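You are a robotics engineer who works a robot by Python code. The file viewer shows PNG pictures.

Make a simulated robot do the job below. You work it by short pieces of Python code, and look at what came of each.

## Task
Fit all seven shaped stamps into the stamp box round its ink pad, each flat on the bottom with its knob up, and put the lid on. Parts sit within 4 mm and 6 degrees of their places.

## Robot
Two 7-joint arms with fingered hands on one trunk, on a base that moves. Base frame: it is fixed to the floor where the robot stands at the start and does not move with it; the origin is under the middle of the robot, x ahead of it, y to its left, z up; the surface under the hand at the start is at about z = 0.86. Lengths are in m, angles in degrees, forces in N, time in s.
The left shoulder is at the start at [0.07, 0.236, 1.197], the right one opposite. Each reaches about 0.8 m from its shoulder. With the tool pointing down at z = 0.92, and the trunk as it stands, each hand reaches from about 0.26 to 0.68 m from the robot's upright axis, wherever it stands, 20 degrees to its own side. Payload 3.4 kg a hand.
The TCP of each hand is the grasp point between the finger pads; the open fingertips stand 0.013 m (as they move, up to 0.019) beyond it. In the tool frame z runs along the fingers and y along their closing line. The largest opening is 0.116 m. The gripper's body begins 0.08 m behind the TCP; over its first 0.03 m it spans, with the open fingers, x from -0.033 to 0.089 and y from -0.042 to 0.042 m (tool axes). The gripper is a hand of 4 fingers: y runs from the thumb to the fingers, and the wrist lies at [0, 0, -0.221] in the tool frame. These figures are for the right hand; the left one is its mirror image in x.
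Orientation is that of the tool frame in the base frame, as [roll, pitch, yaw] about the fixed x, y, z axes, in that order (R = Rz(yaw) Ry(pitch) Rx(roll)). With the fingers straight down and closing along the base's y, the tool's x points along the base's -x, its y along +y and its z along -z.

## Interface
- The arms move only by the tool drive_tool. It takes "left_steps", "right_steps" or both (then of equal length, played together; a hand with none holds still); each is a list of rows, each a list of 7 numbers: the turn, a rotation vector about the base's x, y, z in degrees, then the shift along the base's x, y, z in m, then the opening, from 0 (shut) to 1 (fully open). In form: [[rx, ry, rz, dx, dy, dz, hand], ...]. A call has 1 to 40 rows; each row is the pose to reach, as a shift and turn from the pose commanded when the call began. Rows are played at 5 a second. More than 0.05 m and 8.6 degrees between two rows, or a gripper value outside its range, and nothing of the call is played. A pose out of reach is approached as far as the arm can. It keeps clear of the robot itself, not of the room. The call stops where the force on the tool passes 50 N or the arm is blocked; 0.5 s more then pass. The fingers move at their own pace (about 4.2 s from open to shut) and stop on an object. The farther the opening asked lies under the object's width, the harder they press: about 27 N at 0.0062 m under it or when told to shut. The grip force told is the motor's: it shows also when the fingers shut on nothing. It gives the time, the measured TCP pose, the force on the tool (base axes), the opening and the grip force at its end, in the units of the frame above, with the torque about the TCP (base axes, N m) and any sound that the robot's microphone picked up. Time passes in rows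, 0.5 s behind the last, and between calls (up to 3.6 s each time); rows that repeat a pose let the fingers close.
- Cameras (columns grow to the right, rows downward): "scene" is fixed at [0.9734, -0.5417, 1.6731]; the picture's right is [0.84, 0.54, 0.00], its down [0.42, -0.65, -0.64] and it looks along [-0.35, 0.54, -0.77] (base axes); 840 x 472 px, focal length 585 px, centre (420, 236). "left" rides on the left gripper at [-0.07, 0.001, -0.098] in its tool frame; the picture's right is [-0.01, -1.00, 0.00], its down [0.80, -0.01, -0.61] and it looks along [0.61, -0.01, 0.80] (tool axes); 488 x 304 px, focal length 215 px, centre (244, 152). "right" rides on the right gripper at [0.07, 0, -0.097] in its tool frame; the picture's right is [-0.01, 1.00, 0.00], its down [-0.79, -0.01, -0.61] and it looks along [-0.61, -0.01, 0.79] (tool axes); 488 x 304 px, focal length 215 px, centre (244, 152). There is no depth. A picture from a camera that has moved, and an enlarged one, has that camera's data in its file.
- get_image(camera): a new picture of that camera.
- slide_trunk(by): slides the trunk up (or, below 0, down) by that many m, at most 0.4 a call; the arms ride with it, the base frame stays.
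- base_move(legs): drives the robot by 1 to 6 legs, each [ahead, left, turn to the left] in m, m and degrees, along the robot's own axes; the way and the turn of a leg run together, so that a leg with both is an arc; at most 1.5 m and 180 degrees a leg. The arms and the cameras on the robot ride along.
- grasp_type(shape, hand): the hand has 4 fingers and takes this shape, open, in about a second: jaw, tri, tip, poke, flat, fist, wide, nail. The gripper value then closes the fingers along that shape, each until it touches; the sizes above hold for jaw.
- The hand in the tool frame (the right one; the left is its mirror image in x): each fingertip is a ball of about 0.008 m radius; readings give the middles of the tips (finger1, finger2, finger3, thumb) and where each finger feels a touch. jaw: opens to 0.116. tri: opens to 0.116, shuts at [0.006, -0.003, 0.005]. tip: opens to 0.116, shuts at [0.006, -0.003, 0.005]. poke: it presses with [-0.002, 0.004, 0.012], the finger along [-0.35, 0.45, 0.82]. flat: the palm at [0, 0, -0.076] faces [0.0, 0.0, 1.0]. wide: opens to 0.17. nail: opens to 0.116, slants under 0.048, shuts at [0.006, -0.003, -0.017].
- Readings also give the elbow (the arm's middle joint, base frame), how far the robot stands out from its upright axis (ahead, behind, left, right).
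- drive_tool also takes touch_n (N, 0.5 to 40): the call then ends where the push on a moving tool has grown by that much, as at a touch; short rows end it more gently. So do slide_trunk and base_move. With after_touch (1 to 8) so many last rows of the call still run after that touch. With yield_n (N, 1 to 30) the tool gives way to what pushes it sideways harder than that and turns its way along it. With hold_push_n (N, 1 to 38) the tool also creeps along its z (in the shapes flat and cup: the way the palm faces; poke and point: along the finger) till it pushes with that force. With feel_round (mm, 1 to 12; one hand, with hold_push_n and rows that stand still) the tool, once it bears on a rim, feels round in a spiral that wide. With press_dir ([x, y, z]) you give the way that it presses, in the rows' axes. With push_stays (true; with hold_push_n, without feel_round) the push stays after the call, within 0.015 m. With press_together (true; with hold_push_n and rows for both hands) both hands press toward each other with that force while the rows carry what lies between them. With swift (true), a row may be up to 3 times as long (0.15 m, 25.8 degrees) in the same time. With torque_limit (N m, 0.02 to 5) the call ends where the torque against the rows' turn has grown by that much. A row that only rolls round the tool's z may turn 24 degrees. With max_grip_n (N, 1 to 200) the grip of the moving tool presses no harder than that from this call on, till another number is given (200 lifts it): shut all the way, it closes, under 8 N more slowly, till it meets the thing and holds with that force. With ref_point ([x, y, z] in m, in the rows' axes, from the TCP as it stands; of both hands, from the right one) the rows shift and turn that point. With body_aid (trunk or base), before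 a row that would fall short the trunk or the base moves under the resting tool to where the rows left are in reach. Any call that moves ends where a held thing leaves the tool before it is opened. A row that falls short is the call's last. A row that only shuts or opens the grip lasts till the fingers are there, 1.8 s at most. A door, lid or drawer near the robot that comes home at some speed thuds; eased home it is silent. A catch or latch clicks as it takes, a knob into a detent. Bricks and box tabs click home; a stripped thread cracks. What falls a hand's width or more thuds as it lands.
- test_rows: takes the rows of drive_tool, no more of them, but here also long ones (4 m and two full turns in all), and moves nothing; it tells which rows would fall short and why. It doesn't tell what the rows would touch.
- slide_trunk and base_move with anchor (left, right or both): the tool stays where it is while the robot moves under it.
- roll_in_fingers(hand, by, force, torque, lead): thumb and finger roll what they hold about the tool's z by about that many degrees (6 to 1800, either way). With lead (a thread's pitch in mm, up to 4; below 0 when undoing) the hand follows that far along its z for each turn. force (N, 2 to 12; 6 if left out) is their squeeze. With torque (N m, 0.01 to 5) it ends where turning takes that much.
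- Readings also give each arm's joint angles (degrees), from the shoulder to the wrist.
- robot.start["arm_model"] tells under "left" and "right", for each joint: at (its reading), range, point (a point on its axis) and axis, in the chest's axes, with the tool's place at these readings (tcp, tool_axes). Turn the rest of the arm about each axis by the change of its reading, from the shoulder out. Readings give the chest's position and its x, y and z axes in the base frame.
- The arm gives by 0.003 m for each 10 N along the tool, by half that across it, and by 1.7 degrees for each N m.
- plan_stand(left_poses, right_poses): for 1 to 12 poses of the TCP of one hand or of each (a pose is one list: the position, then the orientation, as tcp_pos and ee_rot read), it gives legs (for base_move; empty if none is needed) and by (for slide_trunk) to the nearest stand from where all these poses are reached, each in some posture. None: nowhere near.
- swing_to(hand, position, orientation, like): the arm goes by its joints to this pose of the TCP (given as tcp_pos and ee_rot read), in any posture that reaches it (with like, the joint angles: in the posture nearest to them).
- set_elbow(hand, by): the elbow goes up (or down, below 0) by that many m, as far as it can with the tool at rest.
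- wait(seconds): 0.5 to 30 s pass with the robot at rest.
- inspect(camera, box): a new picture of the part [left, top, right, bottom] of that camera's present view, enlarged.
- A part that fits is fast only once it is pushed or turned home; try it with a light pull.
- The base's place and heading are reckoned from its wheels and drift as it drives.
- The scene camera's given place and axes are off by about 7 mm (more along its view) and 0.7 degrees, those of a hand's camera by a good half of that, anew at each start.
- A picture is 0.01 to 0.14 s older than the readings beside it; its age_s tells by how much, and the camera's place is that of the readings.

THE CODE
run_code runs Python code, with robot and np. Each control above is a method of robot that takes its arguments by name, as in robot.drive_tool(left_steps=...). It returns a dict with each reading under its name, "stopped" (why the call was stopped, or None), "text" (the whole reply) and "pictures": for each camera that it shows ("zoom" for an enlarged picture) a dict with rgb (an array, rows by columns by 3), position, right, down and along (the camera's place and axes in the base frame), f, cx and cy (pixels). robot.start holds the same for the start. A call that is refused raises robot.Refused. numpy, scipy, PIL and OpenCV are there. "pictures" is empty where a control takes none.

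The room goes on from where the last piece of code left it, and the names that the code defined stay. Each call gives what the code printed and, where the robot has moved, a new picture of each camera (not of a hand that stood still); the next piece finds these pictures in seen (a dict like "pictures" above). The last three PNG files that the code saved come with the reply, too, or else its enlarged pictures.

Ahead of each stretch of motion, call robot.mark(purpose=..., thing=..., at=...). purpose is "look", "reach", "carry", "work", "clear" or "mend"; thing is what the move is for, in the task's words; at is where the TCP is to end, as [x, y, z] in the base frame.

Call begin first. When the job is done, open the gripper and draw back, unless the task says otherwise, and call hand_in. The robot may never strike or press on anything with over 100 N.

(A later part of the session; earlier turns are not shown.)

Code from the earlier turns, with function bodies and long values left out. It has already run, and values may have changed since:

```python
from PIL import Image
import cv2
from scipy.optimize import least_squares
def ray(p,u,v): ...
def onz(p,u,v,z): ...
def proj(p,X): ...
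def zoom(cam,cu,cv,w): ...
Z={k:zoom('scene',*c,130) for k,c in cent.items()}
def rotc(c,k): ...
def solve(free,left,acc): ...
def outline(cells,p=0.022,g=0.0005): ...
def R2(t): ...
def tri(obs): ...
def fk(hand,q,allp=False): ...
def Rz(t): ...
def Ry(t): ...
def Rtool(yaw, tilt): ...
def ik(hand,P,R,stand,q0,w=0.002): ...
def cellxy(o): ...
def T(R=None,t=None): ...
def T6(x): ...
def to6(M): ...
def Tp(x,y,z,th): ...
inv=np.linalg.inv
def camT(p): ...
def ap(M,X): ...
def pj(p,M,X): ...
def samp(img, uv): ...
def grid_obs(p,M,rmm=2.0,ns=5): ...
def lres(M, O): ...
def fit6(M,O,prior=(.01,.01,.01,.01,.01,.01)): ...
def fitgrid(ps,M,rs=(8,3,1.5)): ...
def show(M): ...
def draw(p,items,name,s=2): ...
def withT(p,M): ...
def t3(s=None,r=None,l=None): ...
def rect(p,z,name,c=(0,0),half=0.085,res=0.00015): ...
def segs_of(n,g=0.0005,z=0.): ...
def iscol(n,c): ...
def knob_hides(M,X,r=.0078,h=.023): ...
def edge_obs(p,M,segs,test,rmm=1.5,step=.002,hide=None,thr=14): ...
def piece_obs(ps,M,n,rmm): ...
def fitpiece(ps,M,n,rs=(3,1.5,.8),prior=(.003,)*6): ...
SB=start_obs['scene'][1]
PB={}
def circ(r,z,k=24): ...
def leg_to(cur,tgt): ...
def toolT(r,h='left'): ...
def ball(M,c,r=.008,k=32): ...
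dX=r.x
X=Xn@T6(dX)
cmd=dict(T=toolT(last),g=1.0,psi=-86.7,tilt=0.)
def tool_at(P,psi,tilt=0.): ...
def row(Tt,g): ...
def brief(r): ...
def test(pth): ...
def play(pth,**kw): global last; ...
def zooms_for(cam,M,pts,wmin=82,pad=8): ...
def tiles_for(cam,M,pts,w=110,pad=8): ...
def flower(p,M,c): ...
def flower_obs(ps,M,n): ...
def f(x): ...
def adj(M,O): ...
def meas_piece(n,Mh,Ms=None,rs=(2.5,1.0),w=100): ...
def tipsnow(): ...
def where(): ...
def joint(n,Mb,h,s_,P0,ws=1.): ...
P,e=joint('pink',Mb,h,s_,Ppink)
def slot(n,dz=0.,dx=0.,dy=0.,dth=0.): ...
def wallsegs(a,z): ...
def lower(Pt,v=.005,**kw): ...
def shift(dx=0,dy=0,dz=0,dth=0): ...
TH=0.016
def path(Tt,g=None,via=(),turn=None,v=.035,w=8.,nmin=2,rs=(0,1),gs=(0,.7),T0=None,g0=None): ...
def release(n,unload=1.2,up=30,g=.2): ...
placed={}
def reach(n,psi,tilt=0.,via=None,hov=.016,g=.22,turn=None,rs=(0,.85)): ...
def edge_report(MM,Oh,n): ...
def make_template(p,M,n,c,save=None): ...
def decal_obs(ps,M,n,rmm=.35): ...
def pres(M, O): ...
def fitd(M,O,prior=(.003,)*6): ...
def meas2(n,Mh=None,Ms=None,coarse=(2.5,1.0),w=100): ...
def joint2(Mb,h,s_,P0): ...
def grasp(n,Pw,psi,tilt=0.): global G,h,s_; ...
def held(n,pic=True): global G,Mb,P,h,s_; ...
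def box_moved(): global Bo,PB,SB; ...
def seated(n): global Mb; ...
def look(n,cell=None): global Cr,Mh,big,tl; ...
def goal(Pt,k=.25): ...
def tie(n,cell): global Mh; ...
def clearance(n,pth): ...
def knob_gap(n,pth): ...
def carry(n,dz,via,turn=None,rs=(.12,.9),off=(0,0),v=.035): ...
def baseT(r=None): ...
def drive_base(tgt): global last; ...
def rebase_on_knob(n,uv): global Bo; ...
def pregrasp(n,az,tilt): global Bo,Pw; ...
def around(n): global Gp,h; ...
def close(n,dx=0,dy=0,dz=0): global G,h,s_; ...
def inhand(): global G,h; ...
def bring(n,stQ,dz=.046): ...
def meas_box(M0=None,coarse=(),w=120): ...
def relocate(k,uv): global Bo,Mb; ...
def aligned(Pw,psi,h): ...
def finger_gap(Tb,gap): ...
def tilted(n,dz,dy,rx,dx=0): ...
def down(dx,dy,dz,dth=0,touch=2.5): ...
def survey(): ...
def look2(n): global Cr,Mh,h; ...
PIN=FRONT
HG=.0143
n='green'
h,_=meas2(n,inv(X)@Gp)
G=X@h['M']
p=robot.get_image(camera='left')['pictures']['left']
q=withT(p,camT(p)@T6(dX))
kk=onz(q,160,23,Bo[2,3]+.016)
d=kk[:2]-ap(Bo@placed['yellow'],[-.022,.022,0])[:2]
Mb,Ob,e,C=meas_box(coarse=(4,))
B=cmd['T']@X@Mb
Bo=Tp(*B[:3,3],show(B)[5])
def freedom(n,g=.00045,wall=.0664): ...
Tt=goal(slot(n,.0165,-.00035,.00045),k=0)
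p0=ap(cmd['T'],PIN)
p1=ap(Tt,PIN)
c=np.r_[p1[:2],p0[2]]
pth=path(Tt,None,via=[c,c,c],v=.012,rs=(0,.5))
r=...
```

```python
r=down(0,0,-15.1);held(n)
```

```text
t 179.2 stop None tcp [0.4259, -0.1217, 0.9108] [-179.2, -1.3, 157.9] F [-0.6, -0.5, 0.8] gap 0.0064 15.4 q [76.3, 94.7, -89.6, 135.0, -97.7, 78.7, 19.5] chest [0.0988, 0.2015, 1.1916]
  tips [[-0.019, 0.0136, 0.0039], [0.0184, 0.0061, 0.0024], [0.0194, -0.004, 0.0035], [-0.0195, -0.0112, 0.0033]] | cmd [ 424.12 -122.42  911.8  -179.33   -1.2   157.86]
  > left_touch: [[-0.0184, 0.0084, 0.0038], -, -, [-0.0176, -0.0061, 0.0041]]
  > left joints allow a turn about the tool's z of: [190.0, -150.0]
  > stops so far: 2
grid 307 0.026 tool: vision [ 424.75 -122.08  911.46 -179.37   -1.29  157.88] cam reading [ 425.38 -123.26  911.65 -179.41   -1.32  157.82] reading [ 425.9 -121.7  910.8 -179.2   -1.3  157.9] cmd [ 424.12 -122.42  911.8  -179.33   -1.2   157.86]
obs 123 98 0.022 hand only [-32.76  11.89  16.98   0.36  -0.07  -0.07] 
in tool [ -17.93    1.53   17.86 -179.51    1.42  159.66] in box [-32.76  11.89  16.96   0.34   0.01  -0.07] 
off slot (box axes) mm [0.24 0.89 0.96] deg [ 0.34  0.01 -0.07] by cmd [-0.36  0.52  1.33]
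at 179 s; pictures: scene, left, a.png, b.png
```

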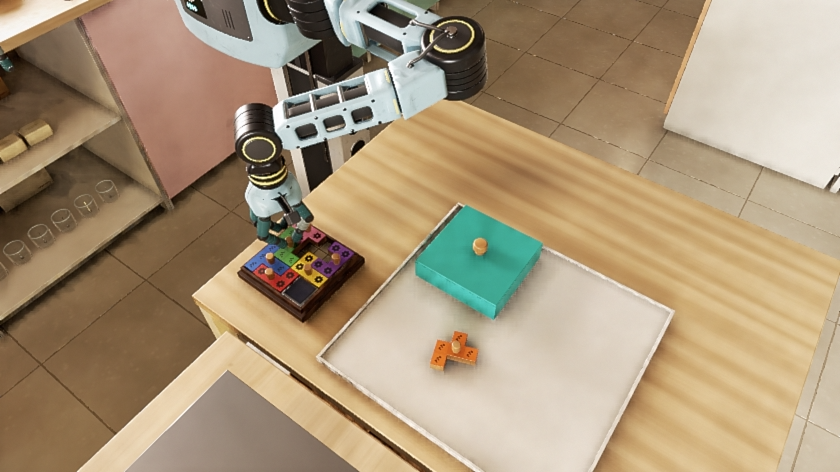

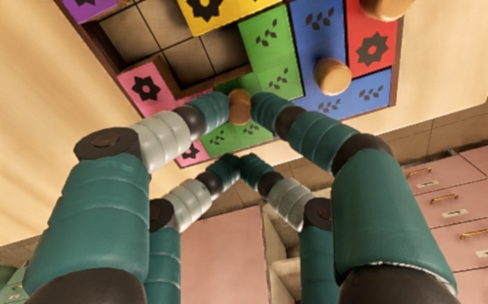

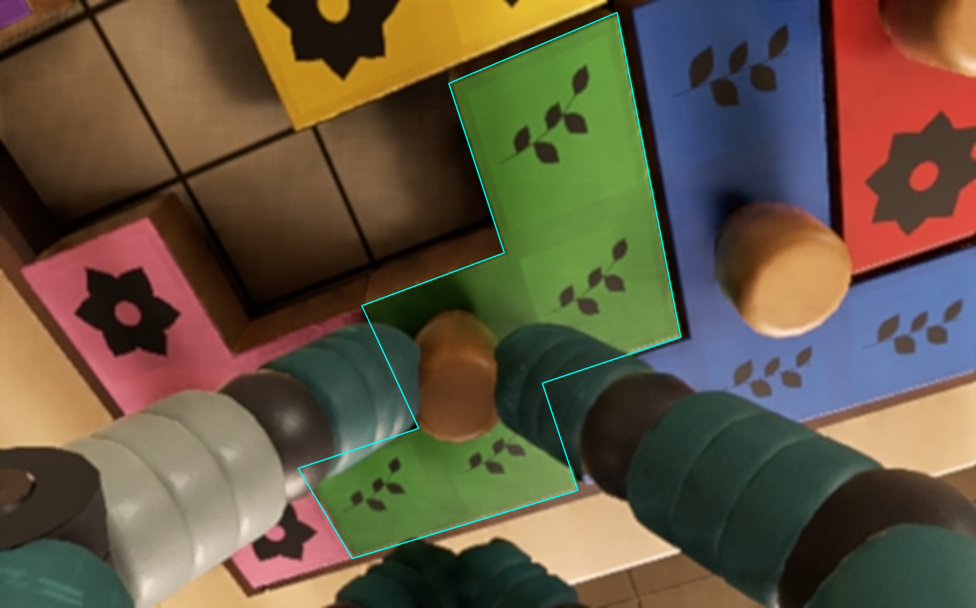

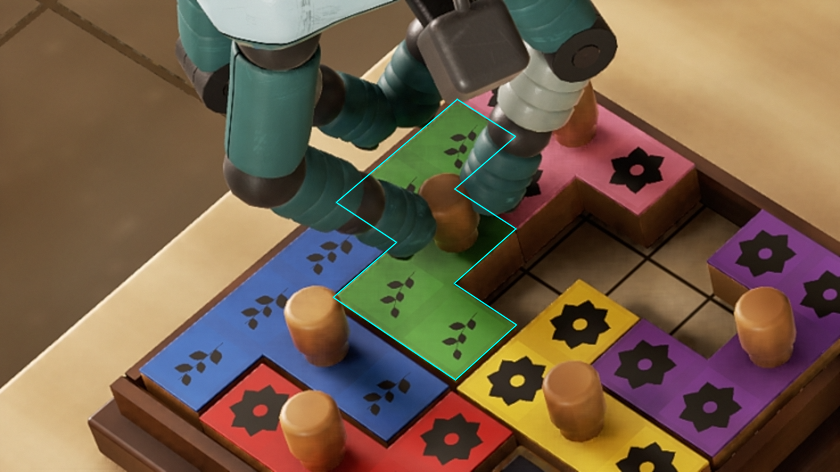

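```python
r=play(path(shift(-.55,-1.05,0),None,nmin=2));held(n,False)
if (P-slot(n))[1,3]<.0003:
    r=release('green stamp',unload=0.8);placed[n]=Tp(*P[:2,3],TH,show(P)[5]);survey();freedom('orange')
```

```text
t 179.7 stop None tcp [0.4236, -0.1228, 0.9099] [-179.3, -1.3, 157.9] F [0.6, 0.1, -0.4] gap 0.0064 15.5 q [76.2, 94.3, -89.6, 134.7, -97.8, 78.7, 19.6] chest [0.0988, 0.2014, 1.1916]
  tips [[-0.019, 0.0136, 0.0039], [0.0184, 0.0061, 0.0024], [0.0194, -0.004, 0.0035], [-0.0195, -0.0112, 0.0033]] | cmd [ 423.54 -123.45  911.8  -179.33   -1.2   157.86]
  > left_touch: [[-0.018, 0.0082, 0.0036], -, -, [-0.018, -0.0059, 0.0038]]
  > left joints allow a turn about the tool's z of: [190.0, -150.0]
  > stops so far: 2
grid 298 0.026 tool: vision [ 424.36 -123.38  910.81 -179.39   -1.3   157.87] cam reading [ 423.95 -123.18  909.72 -179.4    -1.22  157.79] reading [ 423.6 -122.8  909.9 -179.3   -1.3  157.9] cmd [ 423.54 -123.45  911.8  -179.33   -1.2   157.86]
obs 120 101 0.019 hand only [-33.1   10.57  16.3    0.29  -0.04  -0.05] 
in tool [ -17.95    1.52   17.85 -179.58    1.46  159.64] in box [-33.09  10.57  16.32   0.3   -0.03  -0.06] 
off slot (box axes) mm [-0.09 -0.43  0.32] deg [ 0.3  -0.03 -0.06] by cmd [-0.89 -0.55  1.33]
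t 182.3 stop None tcp [0.4241, -0.1226, 0.9415] [-179.3, -1.2, 157.8] F [-0.3, -0.9, 0.5] gap 0.0239 0.1 q [78.8, 95.6, -85.4, 136.1, -93.1, 83.5, 19.3] chest [0.0987, 0.2015, 1.1916]
  tips [[-0.0189, 0.0205, 0.0042], [0.0192, 0.0187, 0.0034], [0.0187, -0.0194, 0.0048], [-0.0178, -0.0197, 0.004]] | cmd [ 423.54 -123.45  941.8  -179.33   -1.2   157.86]
  > left joints allow a turn about the tool's z of: [190.0, -150.0]
  > stops so far: 2
box shift in scene view [ 0.01  0.   -0.   -0.   -0.   -0.01] 15
pink 134 0.025 off slot [-0.55  0.63] -0.02 free z,tilt [15.95 -0.    0.05]
red 181 0.014 off slot [ 0.62 -0.97] -0.02 free z,tilt [15.84 -0.02 -0.01]
purple 246 0.019 off slot [ 0.79 -0.13] -0.08 free z,tilt [16.   -0.03  0.01]
blue 182 0.032 off slot [-0.3   0.01] -0.51 free z,tilt [16.01  0.02 -0.04]
yellow 177 0.015 off slot [ 0.93 -0.68] -0.22 free z,tilt [16.16  0.03 -0.01]
green 134 0.023 off slot [-0.47 -0.71] -0.51 free z,tilt [15.96  0.03  0.  ]
       [-1.   -0.75 -0.5  -0.25  0.    0.25  0.5   0.75  1.  ]
 1.25 [-0.46 -0.46 -0.46 -0.46 -0.46 -0.46 -0.46 -0.46 -0.46]
 1.00 [-0.21 -0.21 -0.21 -0.21 -0.21 -0.21 -0.21 -0.21 -0.21]
 0.75 [0.04 0.04 0.04 0.04 0.04 0.04 0.04 0.04 0.04]
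 0.50 [0.29 0.29 0.29 0.29 0.29 0.29 0.29 0.29 0.29]
 0.25 [0.29 0.54 0.54 0.54 0.54 0.54 0.54 0.54 0.54]
 0.00 [0.29 0.54 0.79 0.79 0.79 0.79 0.79 0.79 0.67]
-0.25 [0.29 0.53 0.73 0.74 0.74 0.74 0.74 0.73 0.67]
-0.50 [0.28 0.48 0.48 0.49 0.49 0.49 0.49 0.48 0.48]
-0.75 [0.23 0.23 0.23 0.24 0.24 0.24 0.24 0.23 0.23]
-1.00 [-0.02 -0.02 -0.02 -0.01 -0.01 -0.01 -0.01 -0.02 -0.02]
at 182 s; pictures: scene, left, a.png
```

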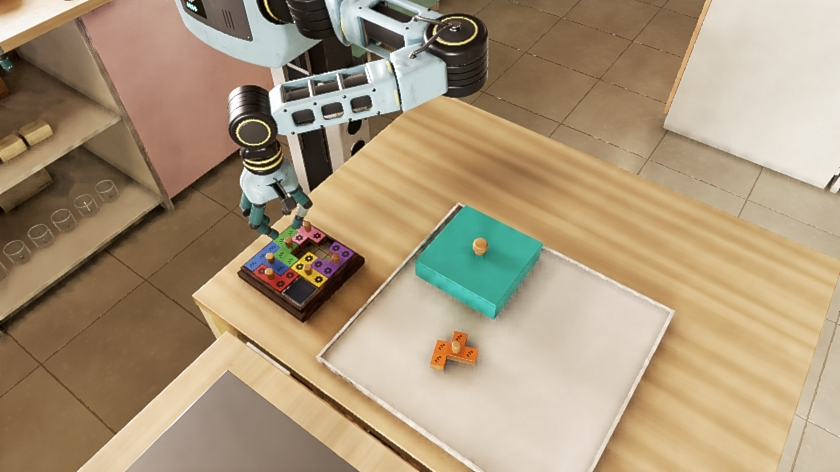

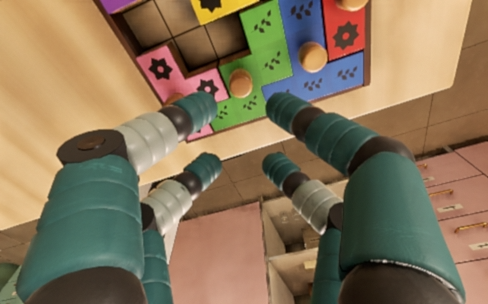

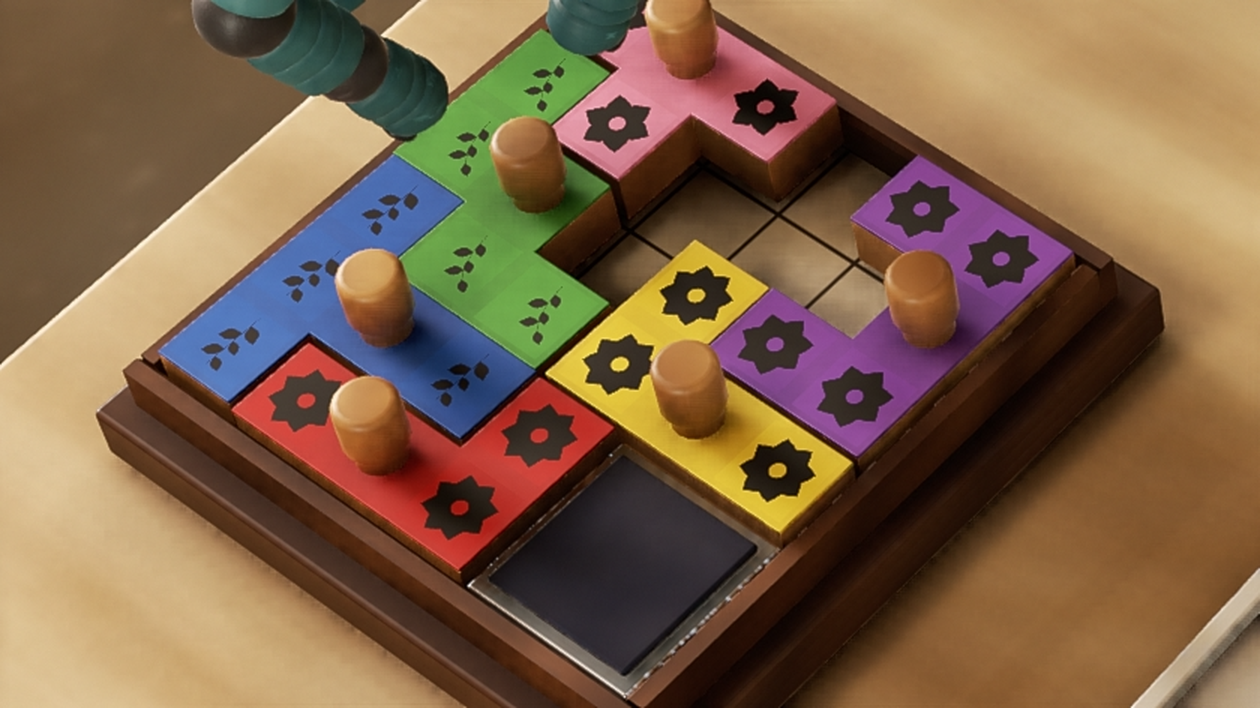

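```python
n='orange';Ms=SB@PB[n];Z[n]=zooms_for('scene',Ms,segs_of(n).reshape(-1,3),wmin=110)
for r_ in (3,1.5): Ms=fit6(Ms,adj(Ms,piece_obs([Z[n]],Ms,n,r_)),(.003,.003,100,100,100,.003))
for rm in (.8,.4,.3): O=decal_obs([Z[n]],Ms,n,rm);Ms,e=fitd(Ms,O,(.003,.003,100,100,100,.003))
print(len(O),e.std(),show(inv(SB)@Ms),show(PB[n]));PB[n]=inv(SB)@Ms
sc={}
for psi in range(-110,-40,5):
    Gt=inv(tool_at((Bo@PB[n])[:3,3]+[0,0,HG-.001],psi))@Bo@PB[n];Tb=slot(n,.001)@inv(Gt);sc[psi]=np.array([finger_gap(Tb,g) for g in (-.004,.008,.024)]).min()
print({k:float(v) for k,v in sc.items()});psi=max(sc,key=sc.get);print(psi)
r=reach(n,psi,via=([.03,-.005,.03],[-.02,-.005,.06]))
if r: look2(n)
```

```text
124 0.020279948001891885 [310.33  21.71   5.9   -0.    -0.    21.17] [311.1   23.56   5.9   -0.    -0.    21.09]
{-110: -1.6, -105: 1.7, -100: 5.1, -95: 5.7, -90: 5.7, -85: 4.1, -80: 3.0, -75: 2.3, -70: 2.1, -65: 2.4, -60: 0.2, -55: -2.8, -50: -5.4, -45: -7.6}
-95
[[0.449, -0.131, 0.941], [0.493, -0.133, 0.952], [0.558, -0.133, 0.958], [0.622, -0.133, 0.958], [0.687, -0.132, 0.953], [0.75, -0.13, 0.939], [0.781, -0.128, 0.919], [0.785, -0.128, 0.912]]
every row is in reach
t 185.6 stop None tcp [0.7883, -0.1088, 0.9166] [-179.7, -0.2, 85.1] F [-0.7, -0.3, 0.3] gap 0.0256 0.2 q [79.4, 97.0, -92.0, 65.4, -83.3, 79.5, -126.5] chest [0.0998, 0.2022, 1.1929]
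  tips [[-0.0189, 0.0205, 0.0042], [0.019, 0.0199, 0.005], [0.0189, -0.0213, 0.0049], [-0.0183, -0.0196, 0.0043]] | cmd [ 786.37 -108.89  917.43  180.      0.     85.  ]
  > left joints allow a turn about the tool's z of: [40.0, -290.0]
  > stops so far: 2
114 0.015 expected [ 784.71 -127.82  882.13   -0.     -0.     19.47] by cmd [ 784.22 -129.25  883.4    -0.32   -0.36   19.43] cam reading [ 785.82 -129.37  881.35   -0.08   -0.02   19.2 ] reading [ 786.02 -129.03  882.5 ]
at 186 s; pictures: scene, left, a.png
```

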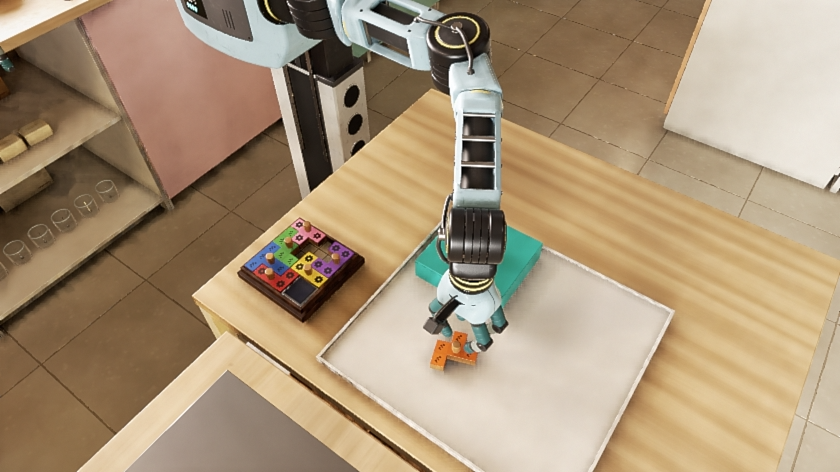

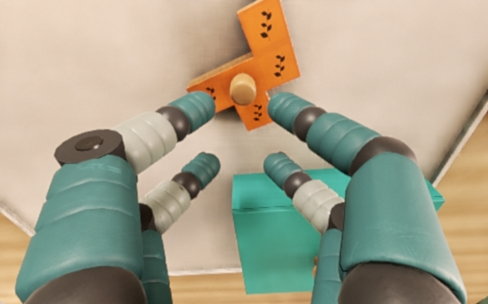

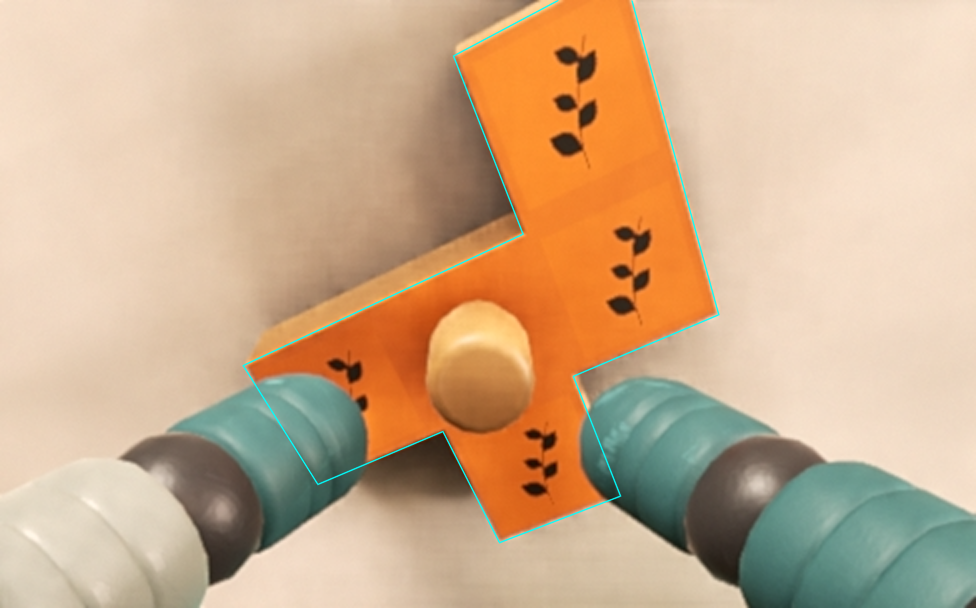

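```python
Pw=Tp(.7842,-.1295,.8827,19.4);Tt=tool_at(Pw[:3,3]+[0,0,HG+.0003],-93)@T(None,[0,-.0003,0])
r=play(path(Tt,None,v=.008,nmin=5));w=around(n);kt=ap(Gp,[0,0,HG])*1000;print('knob in tool',kt)
e_=kt-[-18.3,.3,5]
if abs(e_).max()<2.2:
    Tc=cmd['T']@T(None,e_*.8/1000)
    r=play([(Tc,.18),(Tc,0.)] if abs(e_).max()>.7 else [(cmd['T'],0.)],max_grip_n=15)
    h,_=meas2(n,inv(X)@Gp);G=X@h['M'];print(show(G),ap(inv(G),PIN)*1000)
```

```text
t 186.8 stop None tcp [0.7874, -0.1102, 0.9019] [-179.7, 0.0, 86.9] F [0.3, -0.4, 0.0] gap 0.0256 0.1 q [78.1, 96.1, -93.5, 64.7, -81.9, 76.9, -124.6] chest [0.0998, 0.2022, 1.1929]
  tips [[-0.0189, 0.0205, 0.0042], [0.019, 0.0199, 0.005], [0.0189, -0.0213, 0.0049], [-0.0183, -0.0196, 0.0043]] | cmd [ 784.89 -110.51  902.3   180.      0.     87.  ]
  > left joints allow a turn about the tool's z of: [40.0, -290.0]
  > stops so far: 2
obs 94 0.015 pinch from knob foot (world axes) [ 0.46 -1.02 14.92] level [ 785.91 -128.22  881.98   -0.27   -0.02   19.58]
knob in tool [-18.0104  -0.5178   5.6257]
t 188.9 stop None tcp [0.7863, -0.1099, 0.8993] [-179.7, -0.2, 87.0] F [0.0, -0.4, 0.4] gap 0.0074 15.6 q [77.9, 96.4, -93.7, 65.3, -81.9, 76.6, -124.4] chest [0.0999, 0.2021, 1.1929]
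  tips [[-0.0191, 0.0129, 0.0036], [0.0184, 0.0053, 0.0033], [0.0186, -0.0048, 0.0026], [-0.0183, -0.0111, 0.0025]] | cmd [ 784.25 -110.24  901.8   180.      0.     87.  ]
  > left_touch: [[-0.0182, 0.0077, 0.0039], -, -, [-0.0189, -0.0063, 0.0035]]
  > left joints allow a turn about the tool's z of: [40.0, -290.0]
  > stops so far: 2
[ -19.47    1.07   17.34 -179.23   -0.68   67.71] [-0.9612  1.0063 12.3217]
at 189 s; pictures: scene, left, a.png
```

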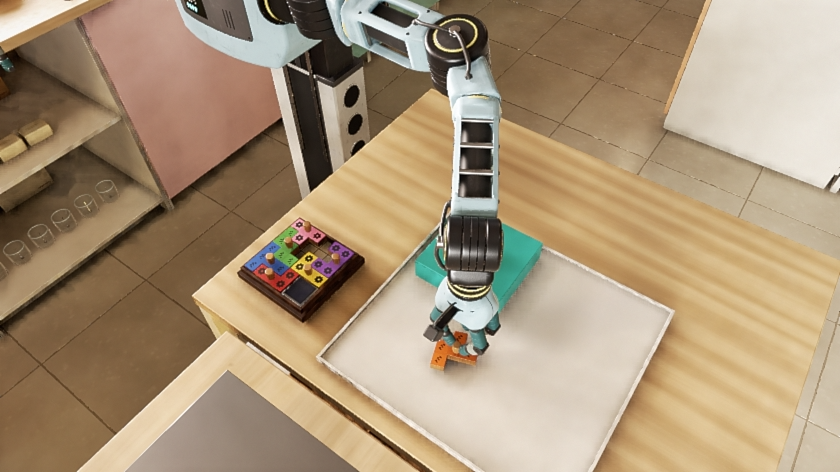

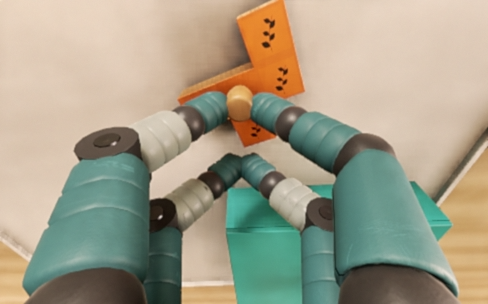

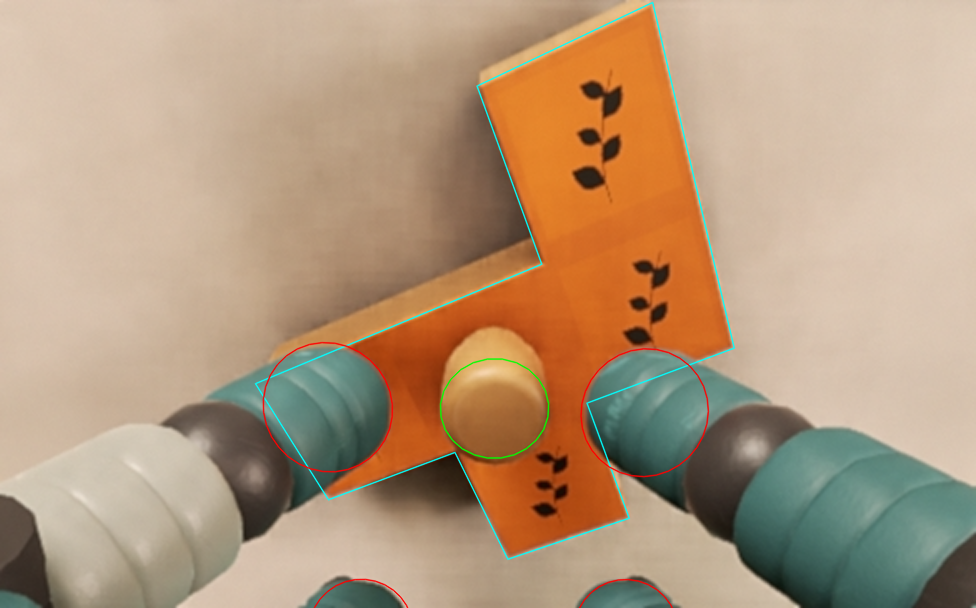

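```python
r=carry(n,.0185,([[0,0,.065],[0,-.005,.075]],[[0,0,.05],[0,0,.05],[0,0,.05],[0,0,.045]]),turn=-21,rs=(.1,.85),off=(.0001,-.0001),v=.03)
if r: held(n)
```

```text
17 knob gap 4.9 [[0.783, -0.129, 0.905], [0.767, -0.129, 0.94], [0.713, -0.125, 0.959], [0.656, -0.121, 0.966], [0.599, -0.117, 0.969], [0.542, -0.112, 0.971], [0.487, -0.107, 0.963], [0.485, -0.107, 0.93], [0.485, -0.107, 0.923]]
t 192.9 stop None tcp [0.4929, -0.0901, 0.9274] [179.2, 0.3, 66.3] F [0.1, -0.4, -0.1] gap 0.0062 7.3 q [81.5, 110.0, -92.8, 135.9, -96.7, 80.0, -86.5] chest [0.0974, 0.2025, 1.1943]
  tips [[-0.0191, 0.0129, 0.0036], [0.0194, 0.0059, 0.0039], [0.0191, -0.006, 0.0039], [-0.018, -0.0128, 0.0042]] | cmd [492.68 -89.29 927.9  179.08   0.45  66.01]
  > left_touch: [[-0.0194, 0.007, 0.0053], -, -, [-0.0191, -0.0056, 0.0044]]
  > left joints allow a turn about the tool's z of: [80.0, -260.0]
  > stops so far: 2
grid 395 0.032 tool: vision [492.49 -89.43 927.64 179.11   0.33  66.24] cam reading [492.81 -90.26 926.81 179.1    0.56  66.18] reading [492.9 -90.1 927.4 179.2   0.3  66.3] cmd [492.68 -89.29 927.9  179.08   0.45  66.01]
obs 94 99 0.016 hand only [10.92 32.81 33.46 -0.91 -2.    0.21] 
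in tool [-19.41   0.97  18.24 179.93   1.2   67.76] in box [10.93 32.85 33.3  -0.72 -1.89  0.2 ] 
off slot (box axes) mm [-0.07 -0.15 17.3 ] deg [-0.71 -1.89  0.19] by cmd [ 0.04 -0.02 17.61]
at 193 s; pictures: scene, left, a.png, b.png
```

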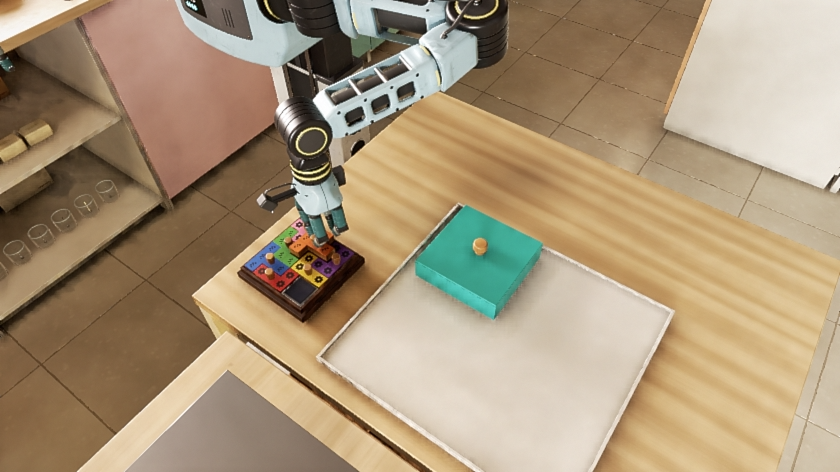

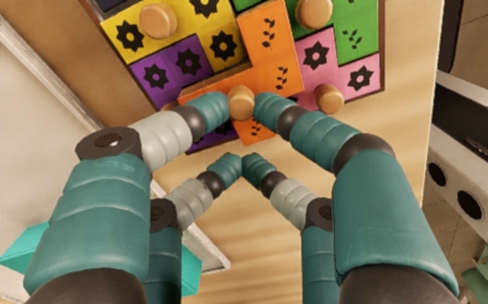

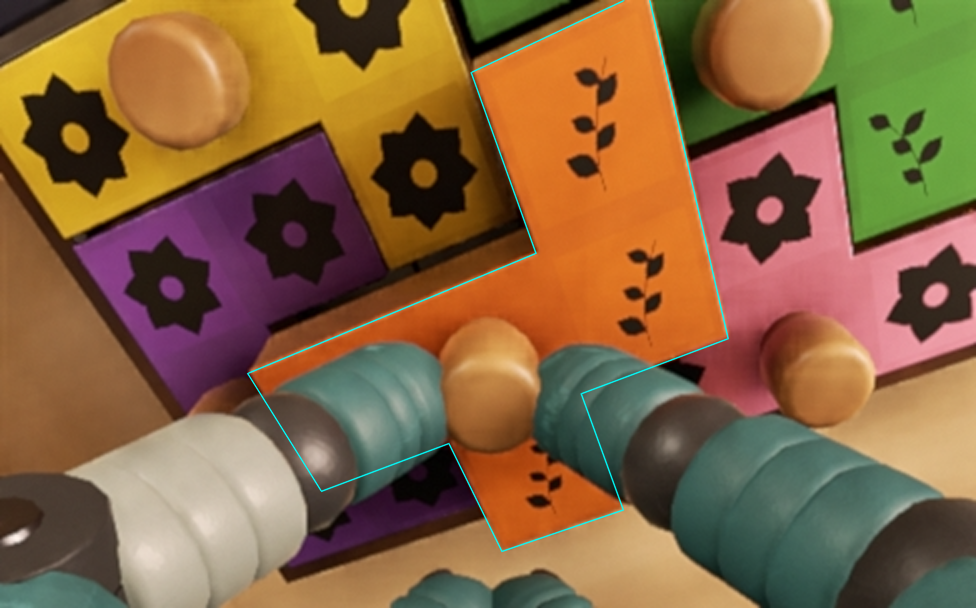

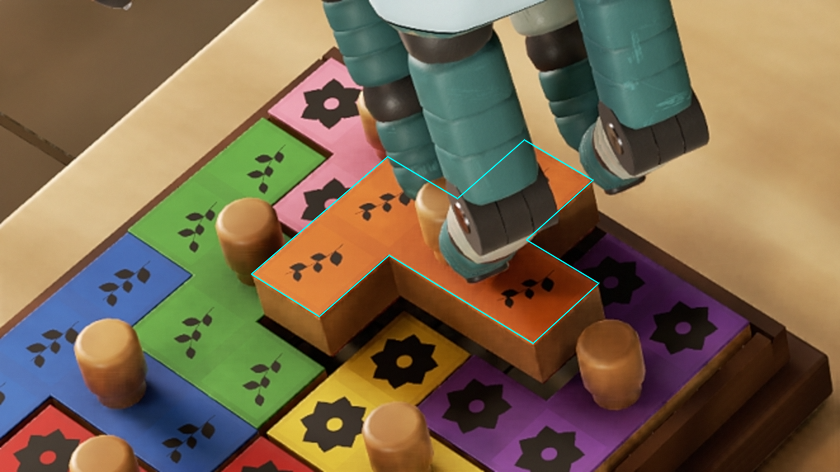

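```python
r=play(path(goal(slot(n,.0163,0,-.0003),k=.5),None,nmin=3),touch_n=3);held(n,False)
d=to6(inv(slot(n))@P)
if not r['stopped'] and abs(d[0])<.8 and -.75<d[1]<.35 and abs(d[3:5]).max()<1 and abs(d[5])<.5:
    r=down(0,0,-(d[2]-1.3));held(n)
```

```text
t 193.9 stop None tcp [0.4943, -0.09, 0.9252] [-178.9, 0.6, 66.2] F [0.9, -0.4, -0.2] gap 0.0063 7.0 q [81.5, 109.9, -92.9, 134.3, -94.5, 79.6, -88.5] chest [0.0974, 0.2025, 1.1943]
  tips [[-0.0191, 0.0129, 0.0036], [0.0194, 0.0059, 0.0039], [0.0191, -0.006, 0.0039], [-0.018, -0.0128, 0.0042]] | cmd [ 493.3   -89.78  926.78 -178.88    0.45   65.95]
  > left_touch: [[-0.0192, 0.0069, 0.0051], -, -, [-0.0196, -0.0057, 0.0052]]
  > left joints allow a turn about the tool's z of: [80.0, -260.0]
  > stops so far: 2
grid 414 0.031 tool: vision [ 492.71  -89.89  926.52 -178.89    0.43   66.13] cam reading [ 493.69  -90.31  926.22 -178.96    0.51   66.03] reading [ 494.3  -90.   925.2 -178.9    0.6   66.2] cmd [ 493.3   -89.78  926.78 -178.88    0.45   65.95]
obs 94 102 0.024 hand only [10.55 32.58 32.34 -0.17 -0.04  0.07] 
in tool [-19.39   0.99  18.22 179.93   1.18  67.74] in box [10.55 32.64 32.2  -0.05  0.02  0.09] 
off slot (box axes) mm [-0.45 -0.36 16.2 ] deg [-0.05  0.02  0.09] by cmd [ 0.08 -0.22 16.46]
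t 196.1 stop None tcp [0.4931, -0.0909, 0.9116] [-179.0, 0.5, 66.2] F [-0.3, 0.9, 0.1] gap 0.0063 7.0 q [79.8, 109.0, -94.7, 133.6, -96.5, 76.8, -88.0] chest [0.0974, 0.2024, 1.1943]
  tips [[-0.0191, 0.0129, 0.0036], [0.0194, 0.0059, 0.0039], [0.0191, -0.006, 0.0039], [-0.018, -0.0128, 0.0042]] | cmd [ 493.3   -89.78  911.88 -178.88    0.45   65.95]
  > left_touch: [[-0.0191, 0.007, 0.0047], -, -, [-0.0198, -0.0056, 0.0049]]
  > left joints allow a turn about the tool's z of: [80.0, -260.0]
  > stops so far: 2
grid 528 0.031 tool: vision [ 492.51  -90.01  911.38 -178.9     0.4    66.16] cam reading [ 493.29  -89.71  910.11 -179.01    0.43   66.06] reading [ 493.1  -90.9  911.6 -179.     0.5   66.2] cmd [ 493.3   -89.78  911.88 -178.88    0.45   65.95]
obs 94 102 0.016 hand only [10.37 32.43 17.26 -0.32 -0.23  0.11] 
in tool [-19.46   1.01  18.12 179.87   1.2   67.75] in box [10.37 32.44 17.16 -0.09 -0.03  0.1 ] 
off slot (box axes) mm [-0.63 -0.56  1.16] deg [-0.09 -0.03  0.1 ] by cmd [ 0.07 -0.29  1.67]
at 196 s; pictures: scene, left, a.png, b.png
```

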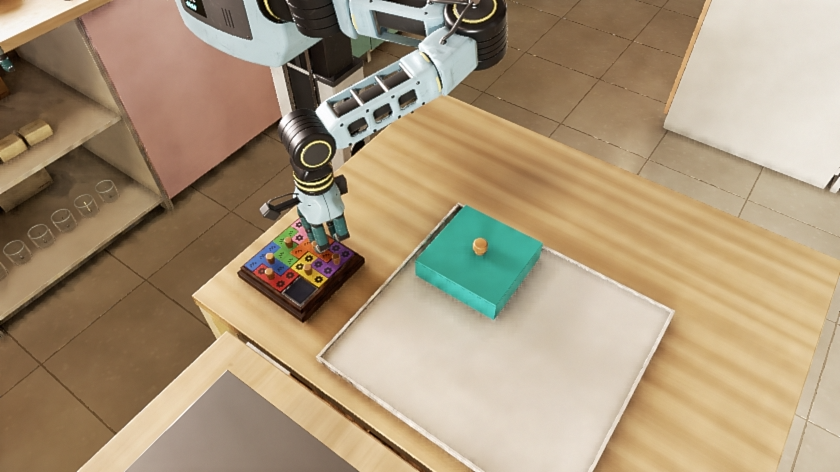

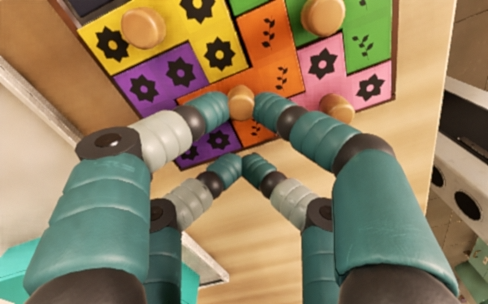

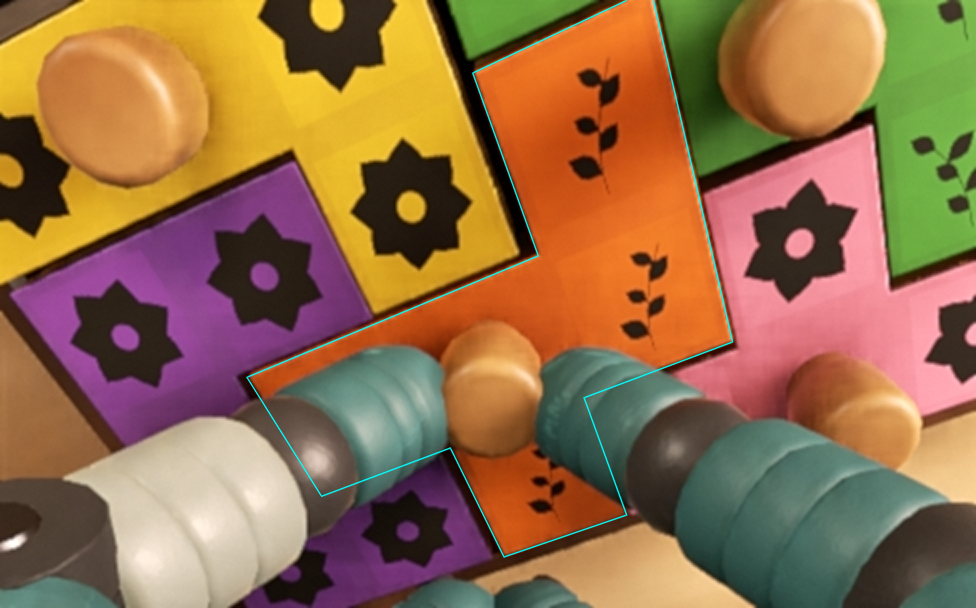

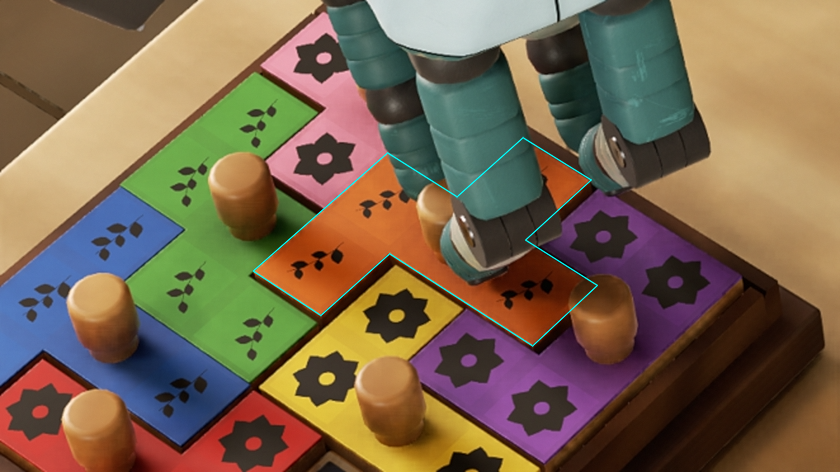

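```python
r=release('orange stamp',unload=0.5);placed[n]=Tp(*P[:2,3],TH,show(P)[5]);survey()
LZ2=zoom('scene',480,261,215);Image.fromarray(LZ2['rgb']).resize((1680,944),Image.LANCZOS).save('b.png')
LK=zoom('scene',480,247,60);Image.fromarray(LK['rgb']).save('c.png')
```

```text
t 198.7 stop None tcp [0.492, -0.0914, 0.9412] [-179.0, 0.6, 66.2] F [-0.2, -0.5, 0.8] gap 0.0229 0.0 q [81.6, 110.8, -89.9, 135.1, -92.3, 81.9, -88.7] chest [0.0973, 0.2026, 1.1943]
  tips [[-0.0189, 0.0195, 0.0041], [0.0192, 0.0192, 0.0046], [0.0192, -0.0192, 0.0051], [-0.0182, -0.0187, 0.0049]] | cmd [ 493.3   -89.78  941.88 -178.88    0.45   65.95]
  > left joints allow a turn about the tool's z of: [80.0, -260.0]
  > stops so far: 2
numpy/_core/_methods.py:222: RuntimeWarning: Degrees of freedom <= 0 for slice
  ret = _var(a, axis=axis, dtype=dtype, out=out, ddof=ddof,
numpy/_core/_methods.py:180: RuntimeWarning: invalid value encountered in divide
  arrmean = um.true_divide(arrmean, div, out=arrmean,
numpy/_core/_methods.py:214: RuntimeWarning: invalid value encountered in scalar divide
  ret = ret.dtype.type(ret / rcount)
box shift in scene view [ 0. -0.  0. -0. -0. -0.] 0
pink 133 0.026 off slot [-0.54  0.63] -0.03 free z,tilt [15.5  -0.06  0.02]
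red 181 0.014 off slot [ 0.62 -0.97] -0.02 free z,tilt [15.85 -0.02 -0.01]
purple 246 0.019 off slot [ 0.78 -0.13] -0.08 free z,tilt [15.97 -0.03  0.  ]
blue 182 0.032 off slot [-0.3   0.01] -0.51 free z,tilt [16.03  0.01 -0.04]
yellow 173 0.016 off slot [ 0.93 -0.68] -0.22 free z,tilt [16.19  0.03 -0.01]
green 134 0.022 off slot [-0.46 -0.7 ] -0.51 free z,tilt [15.9   0.02 -0.01]
orange 125 0.027 off slot [-0.24 -0.29] 0.08 free z,tilt [16.09  0.02  0.01]
at 199 s; pictures: scene, left, a.png, b.png, c.png
```

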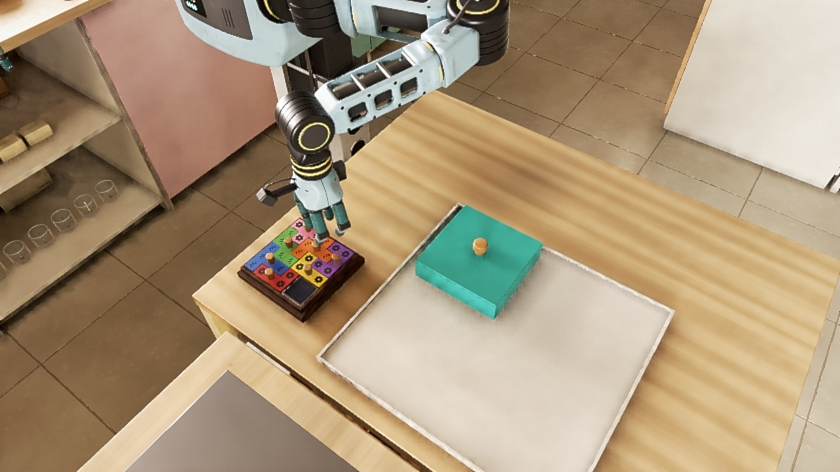

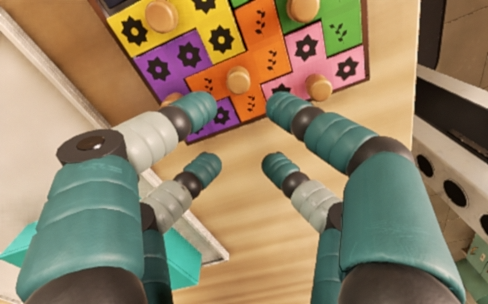

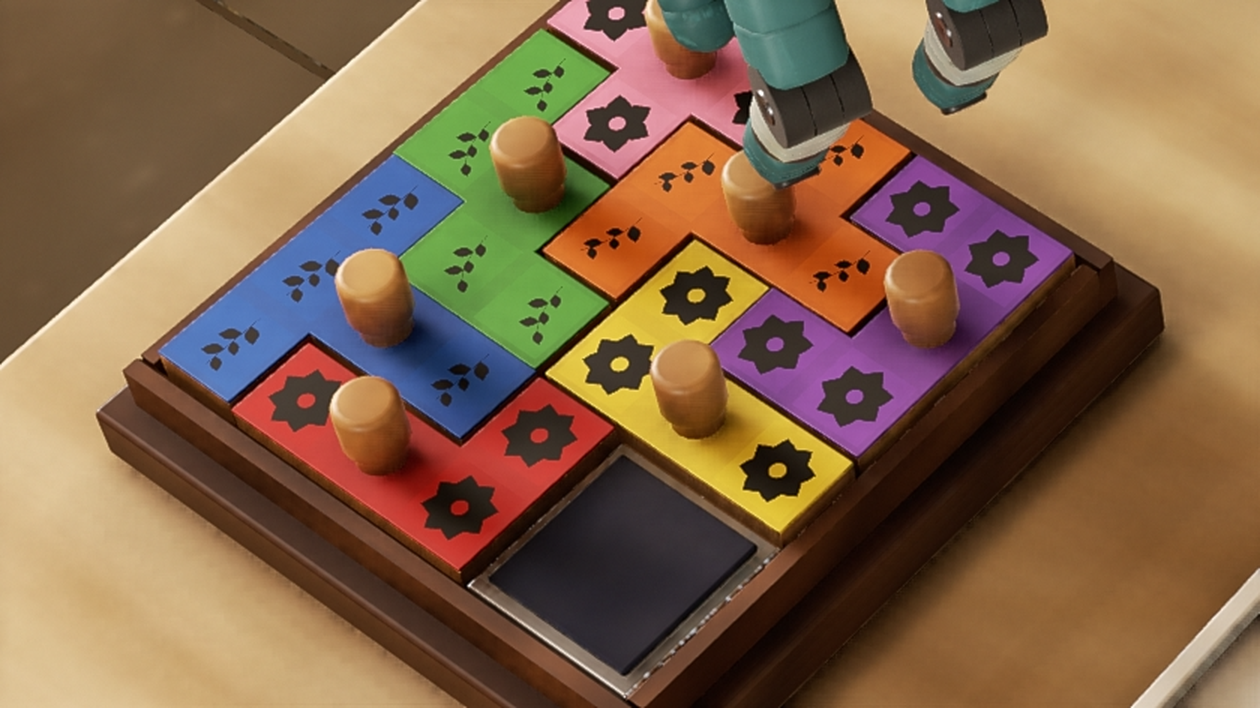

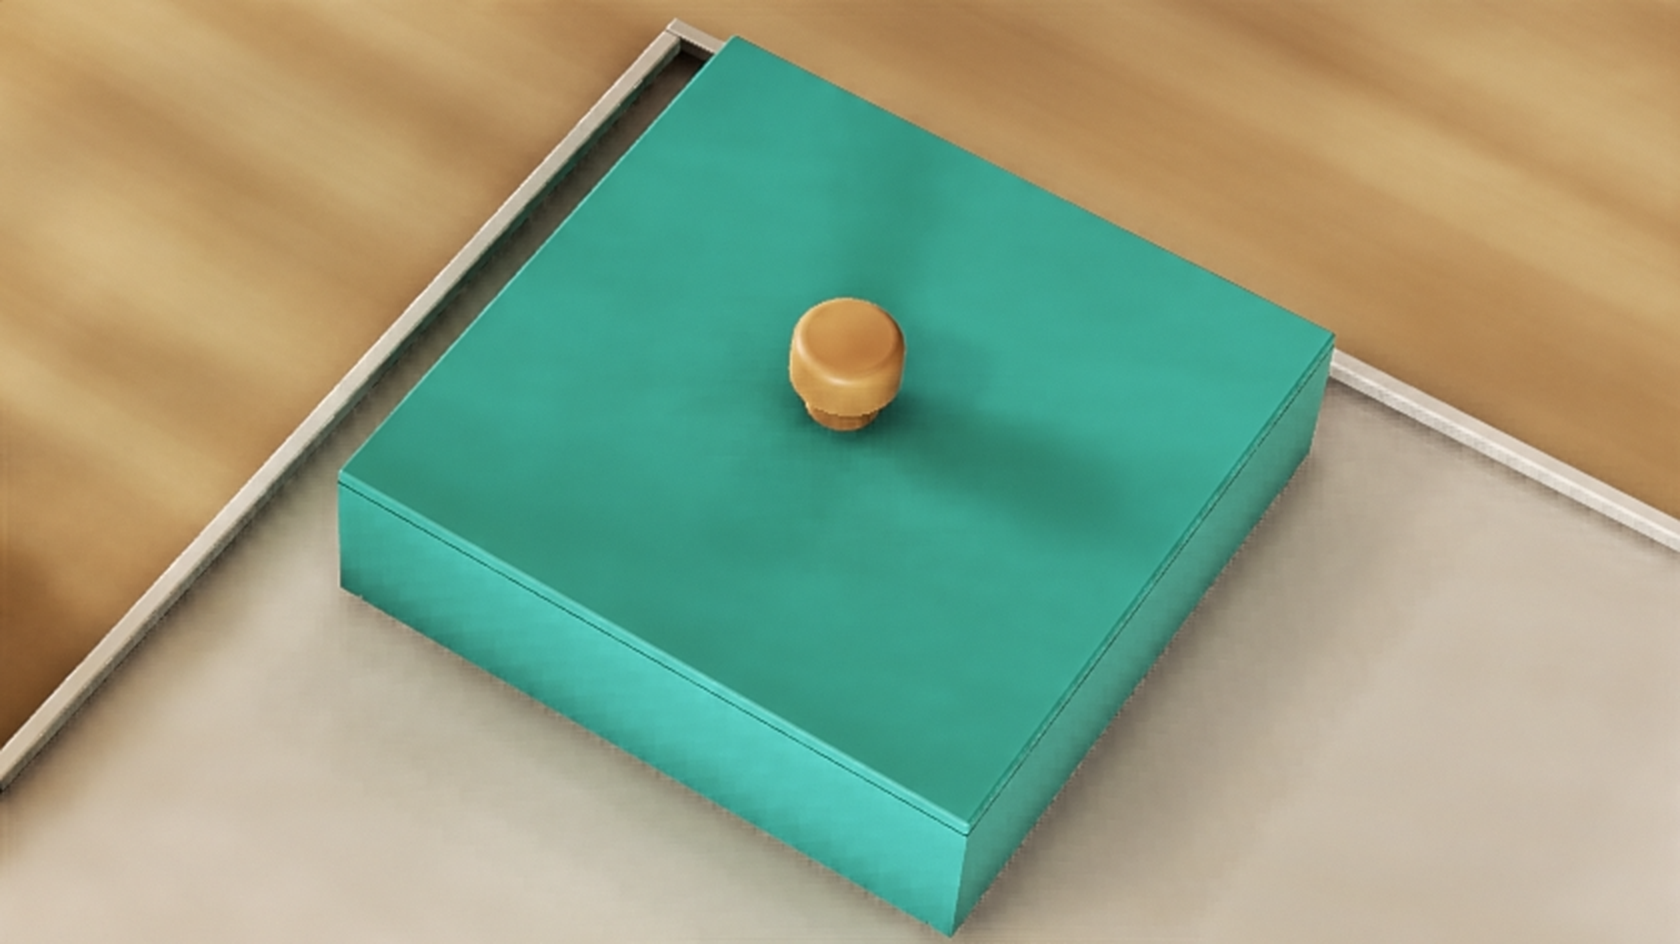

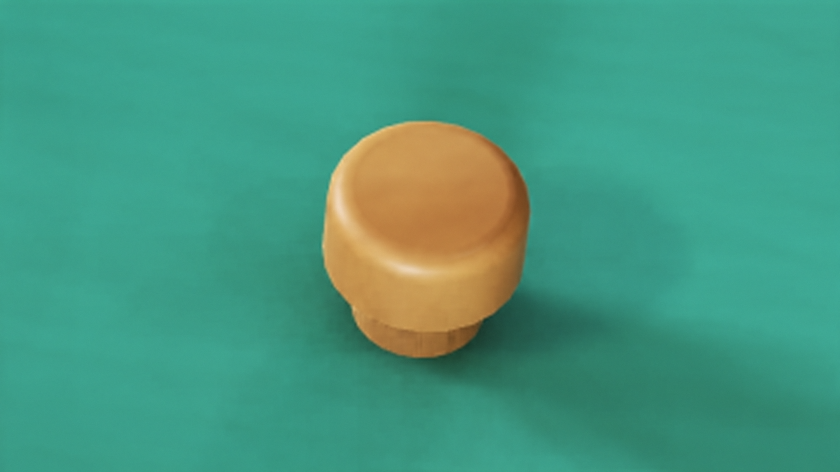

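```python
uvL=np.array([(338,473),(735,35),(1335,334),(968,825),(340,586),(951,937),(1310,453)])/2
sg=np.array([(-1,-1,0),(-1,1,0),(1,1,0),(1,-1,0),(-1,-1,-1),(1,-1,-1),(1,1,-1)])
def f(x): return (pj(LZ2,SB@Tp(x[0]/1000,x[1]/1000,-.0101+x[4]/1000,x[2]),sg*np.array([x[3],x[3],x[4]])/1000)-uvL).ravel()
r=least_squares(f,[243,186,1.7,77.5,42]);print(r.x,abs(r.fun).max())
LA,LH=r.x[3]/1000,r.x[4]/1000;PL=Tp(r.x[0]/1000,r.x[1]/1000,-.0101+LH,r.x[2])
draw(LK,[(SB@PL,circ(.012,.011),(0,255,0)),(SB@PL,circ(.012,.020),(0,0,255)),(SB@PL,circ(.009,.022),(255,0,0)),(SB@PL,circ(.0075,0),(255,255,255))],'a.png',1)
p=zoom('scene',301,268,190)
draw(p,[(SB,wallsegs(.0714,.0115),(0,255,255)),(SB,wallsegs(.078,-.001),(0,255,0))],'b.png',2)
print(show(Bo@PL))
```

```text
[243.1037 185.865    1.5147  77.815   41.5161] 0.8685411102227363
[722.39  38.26 907.64   0.     0.    -0.19]
at 199 s; pictures: a.png, b.png
```

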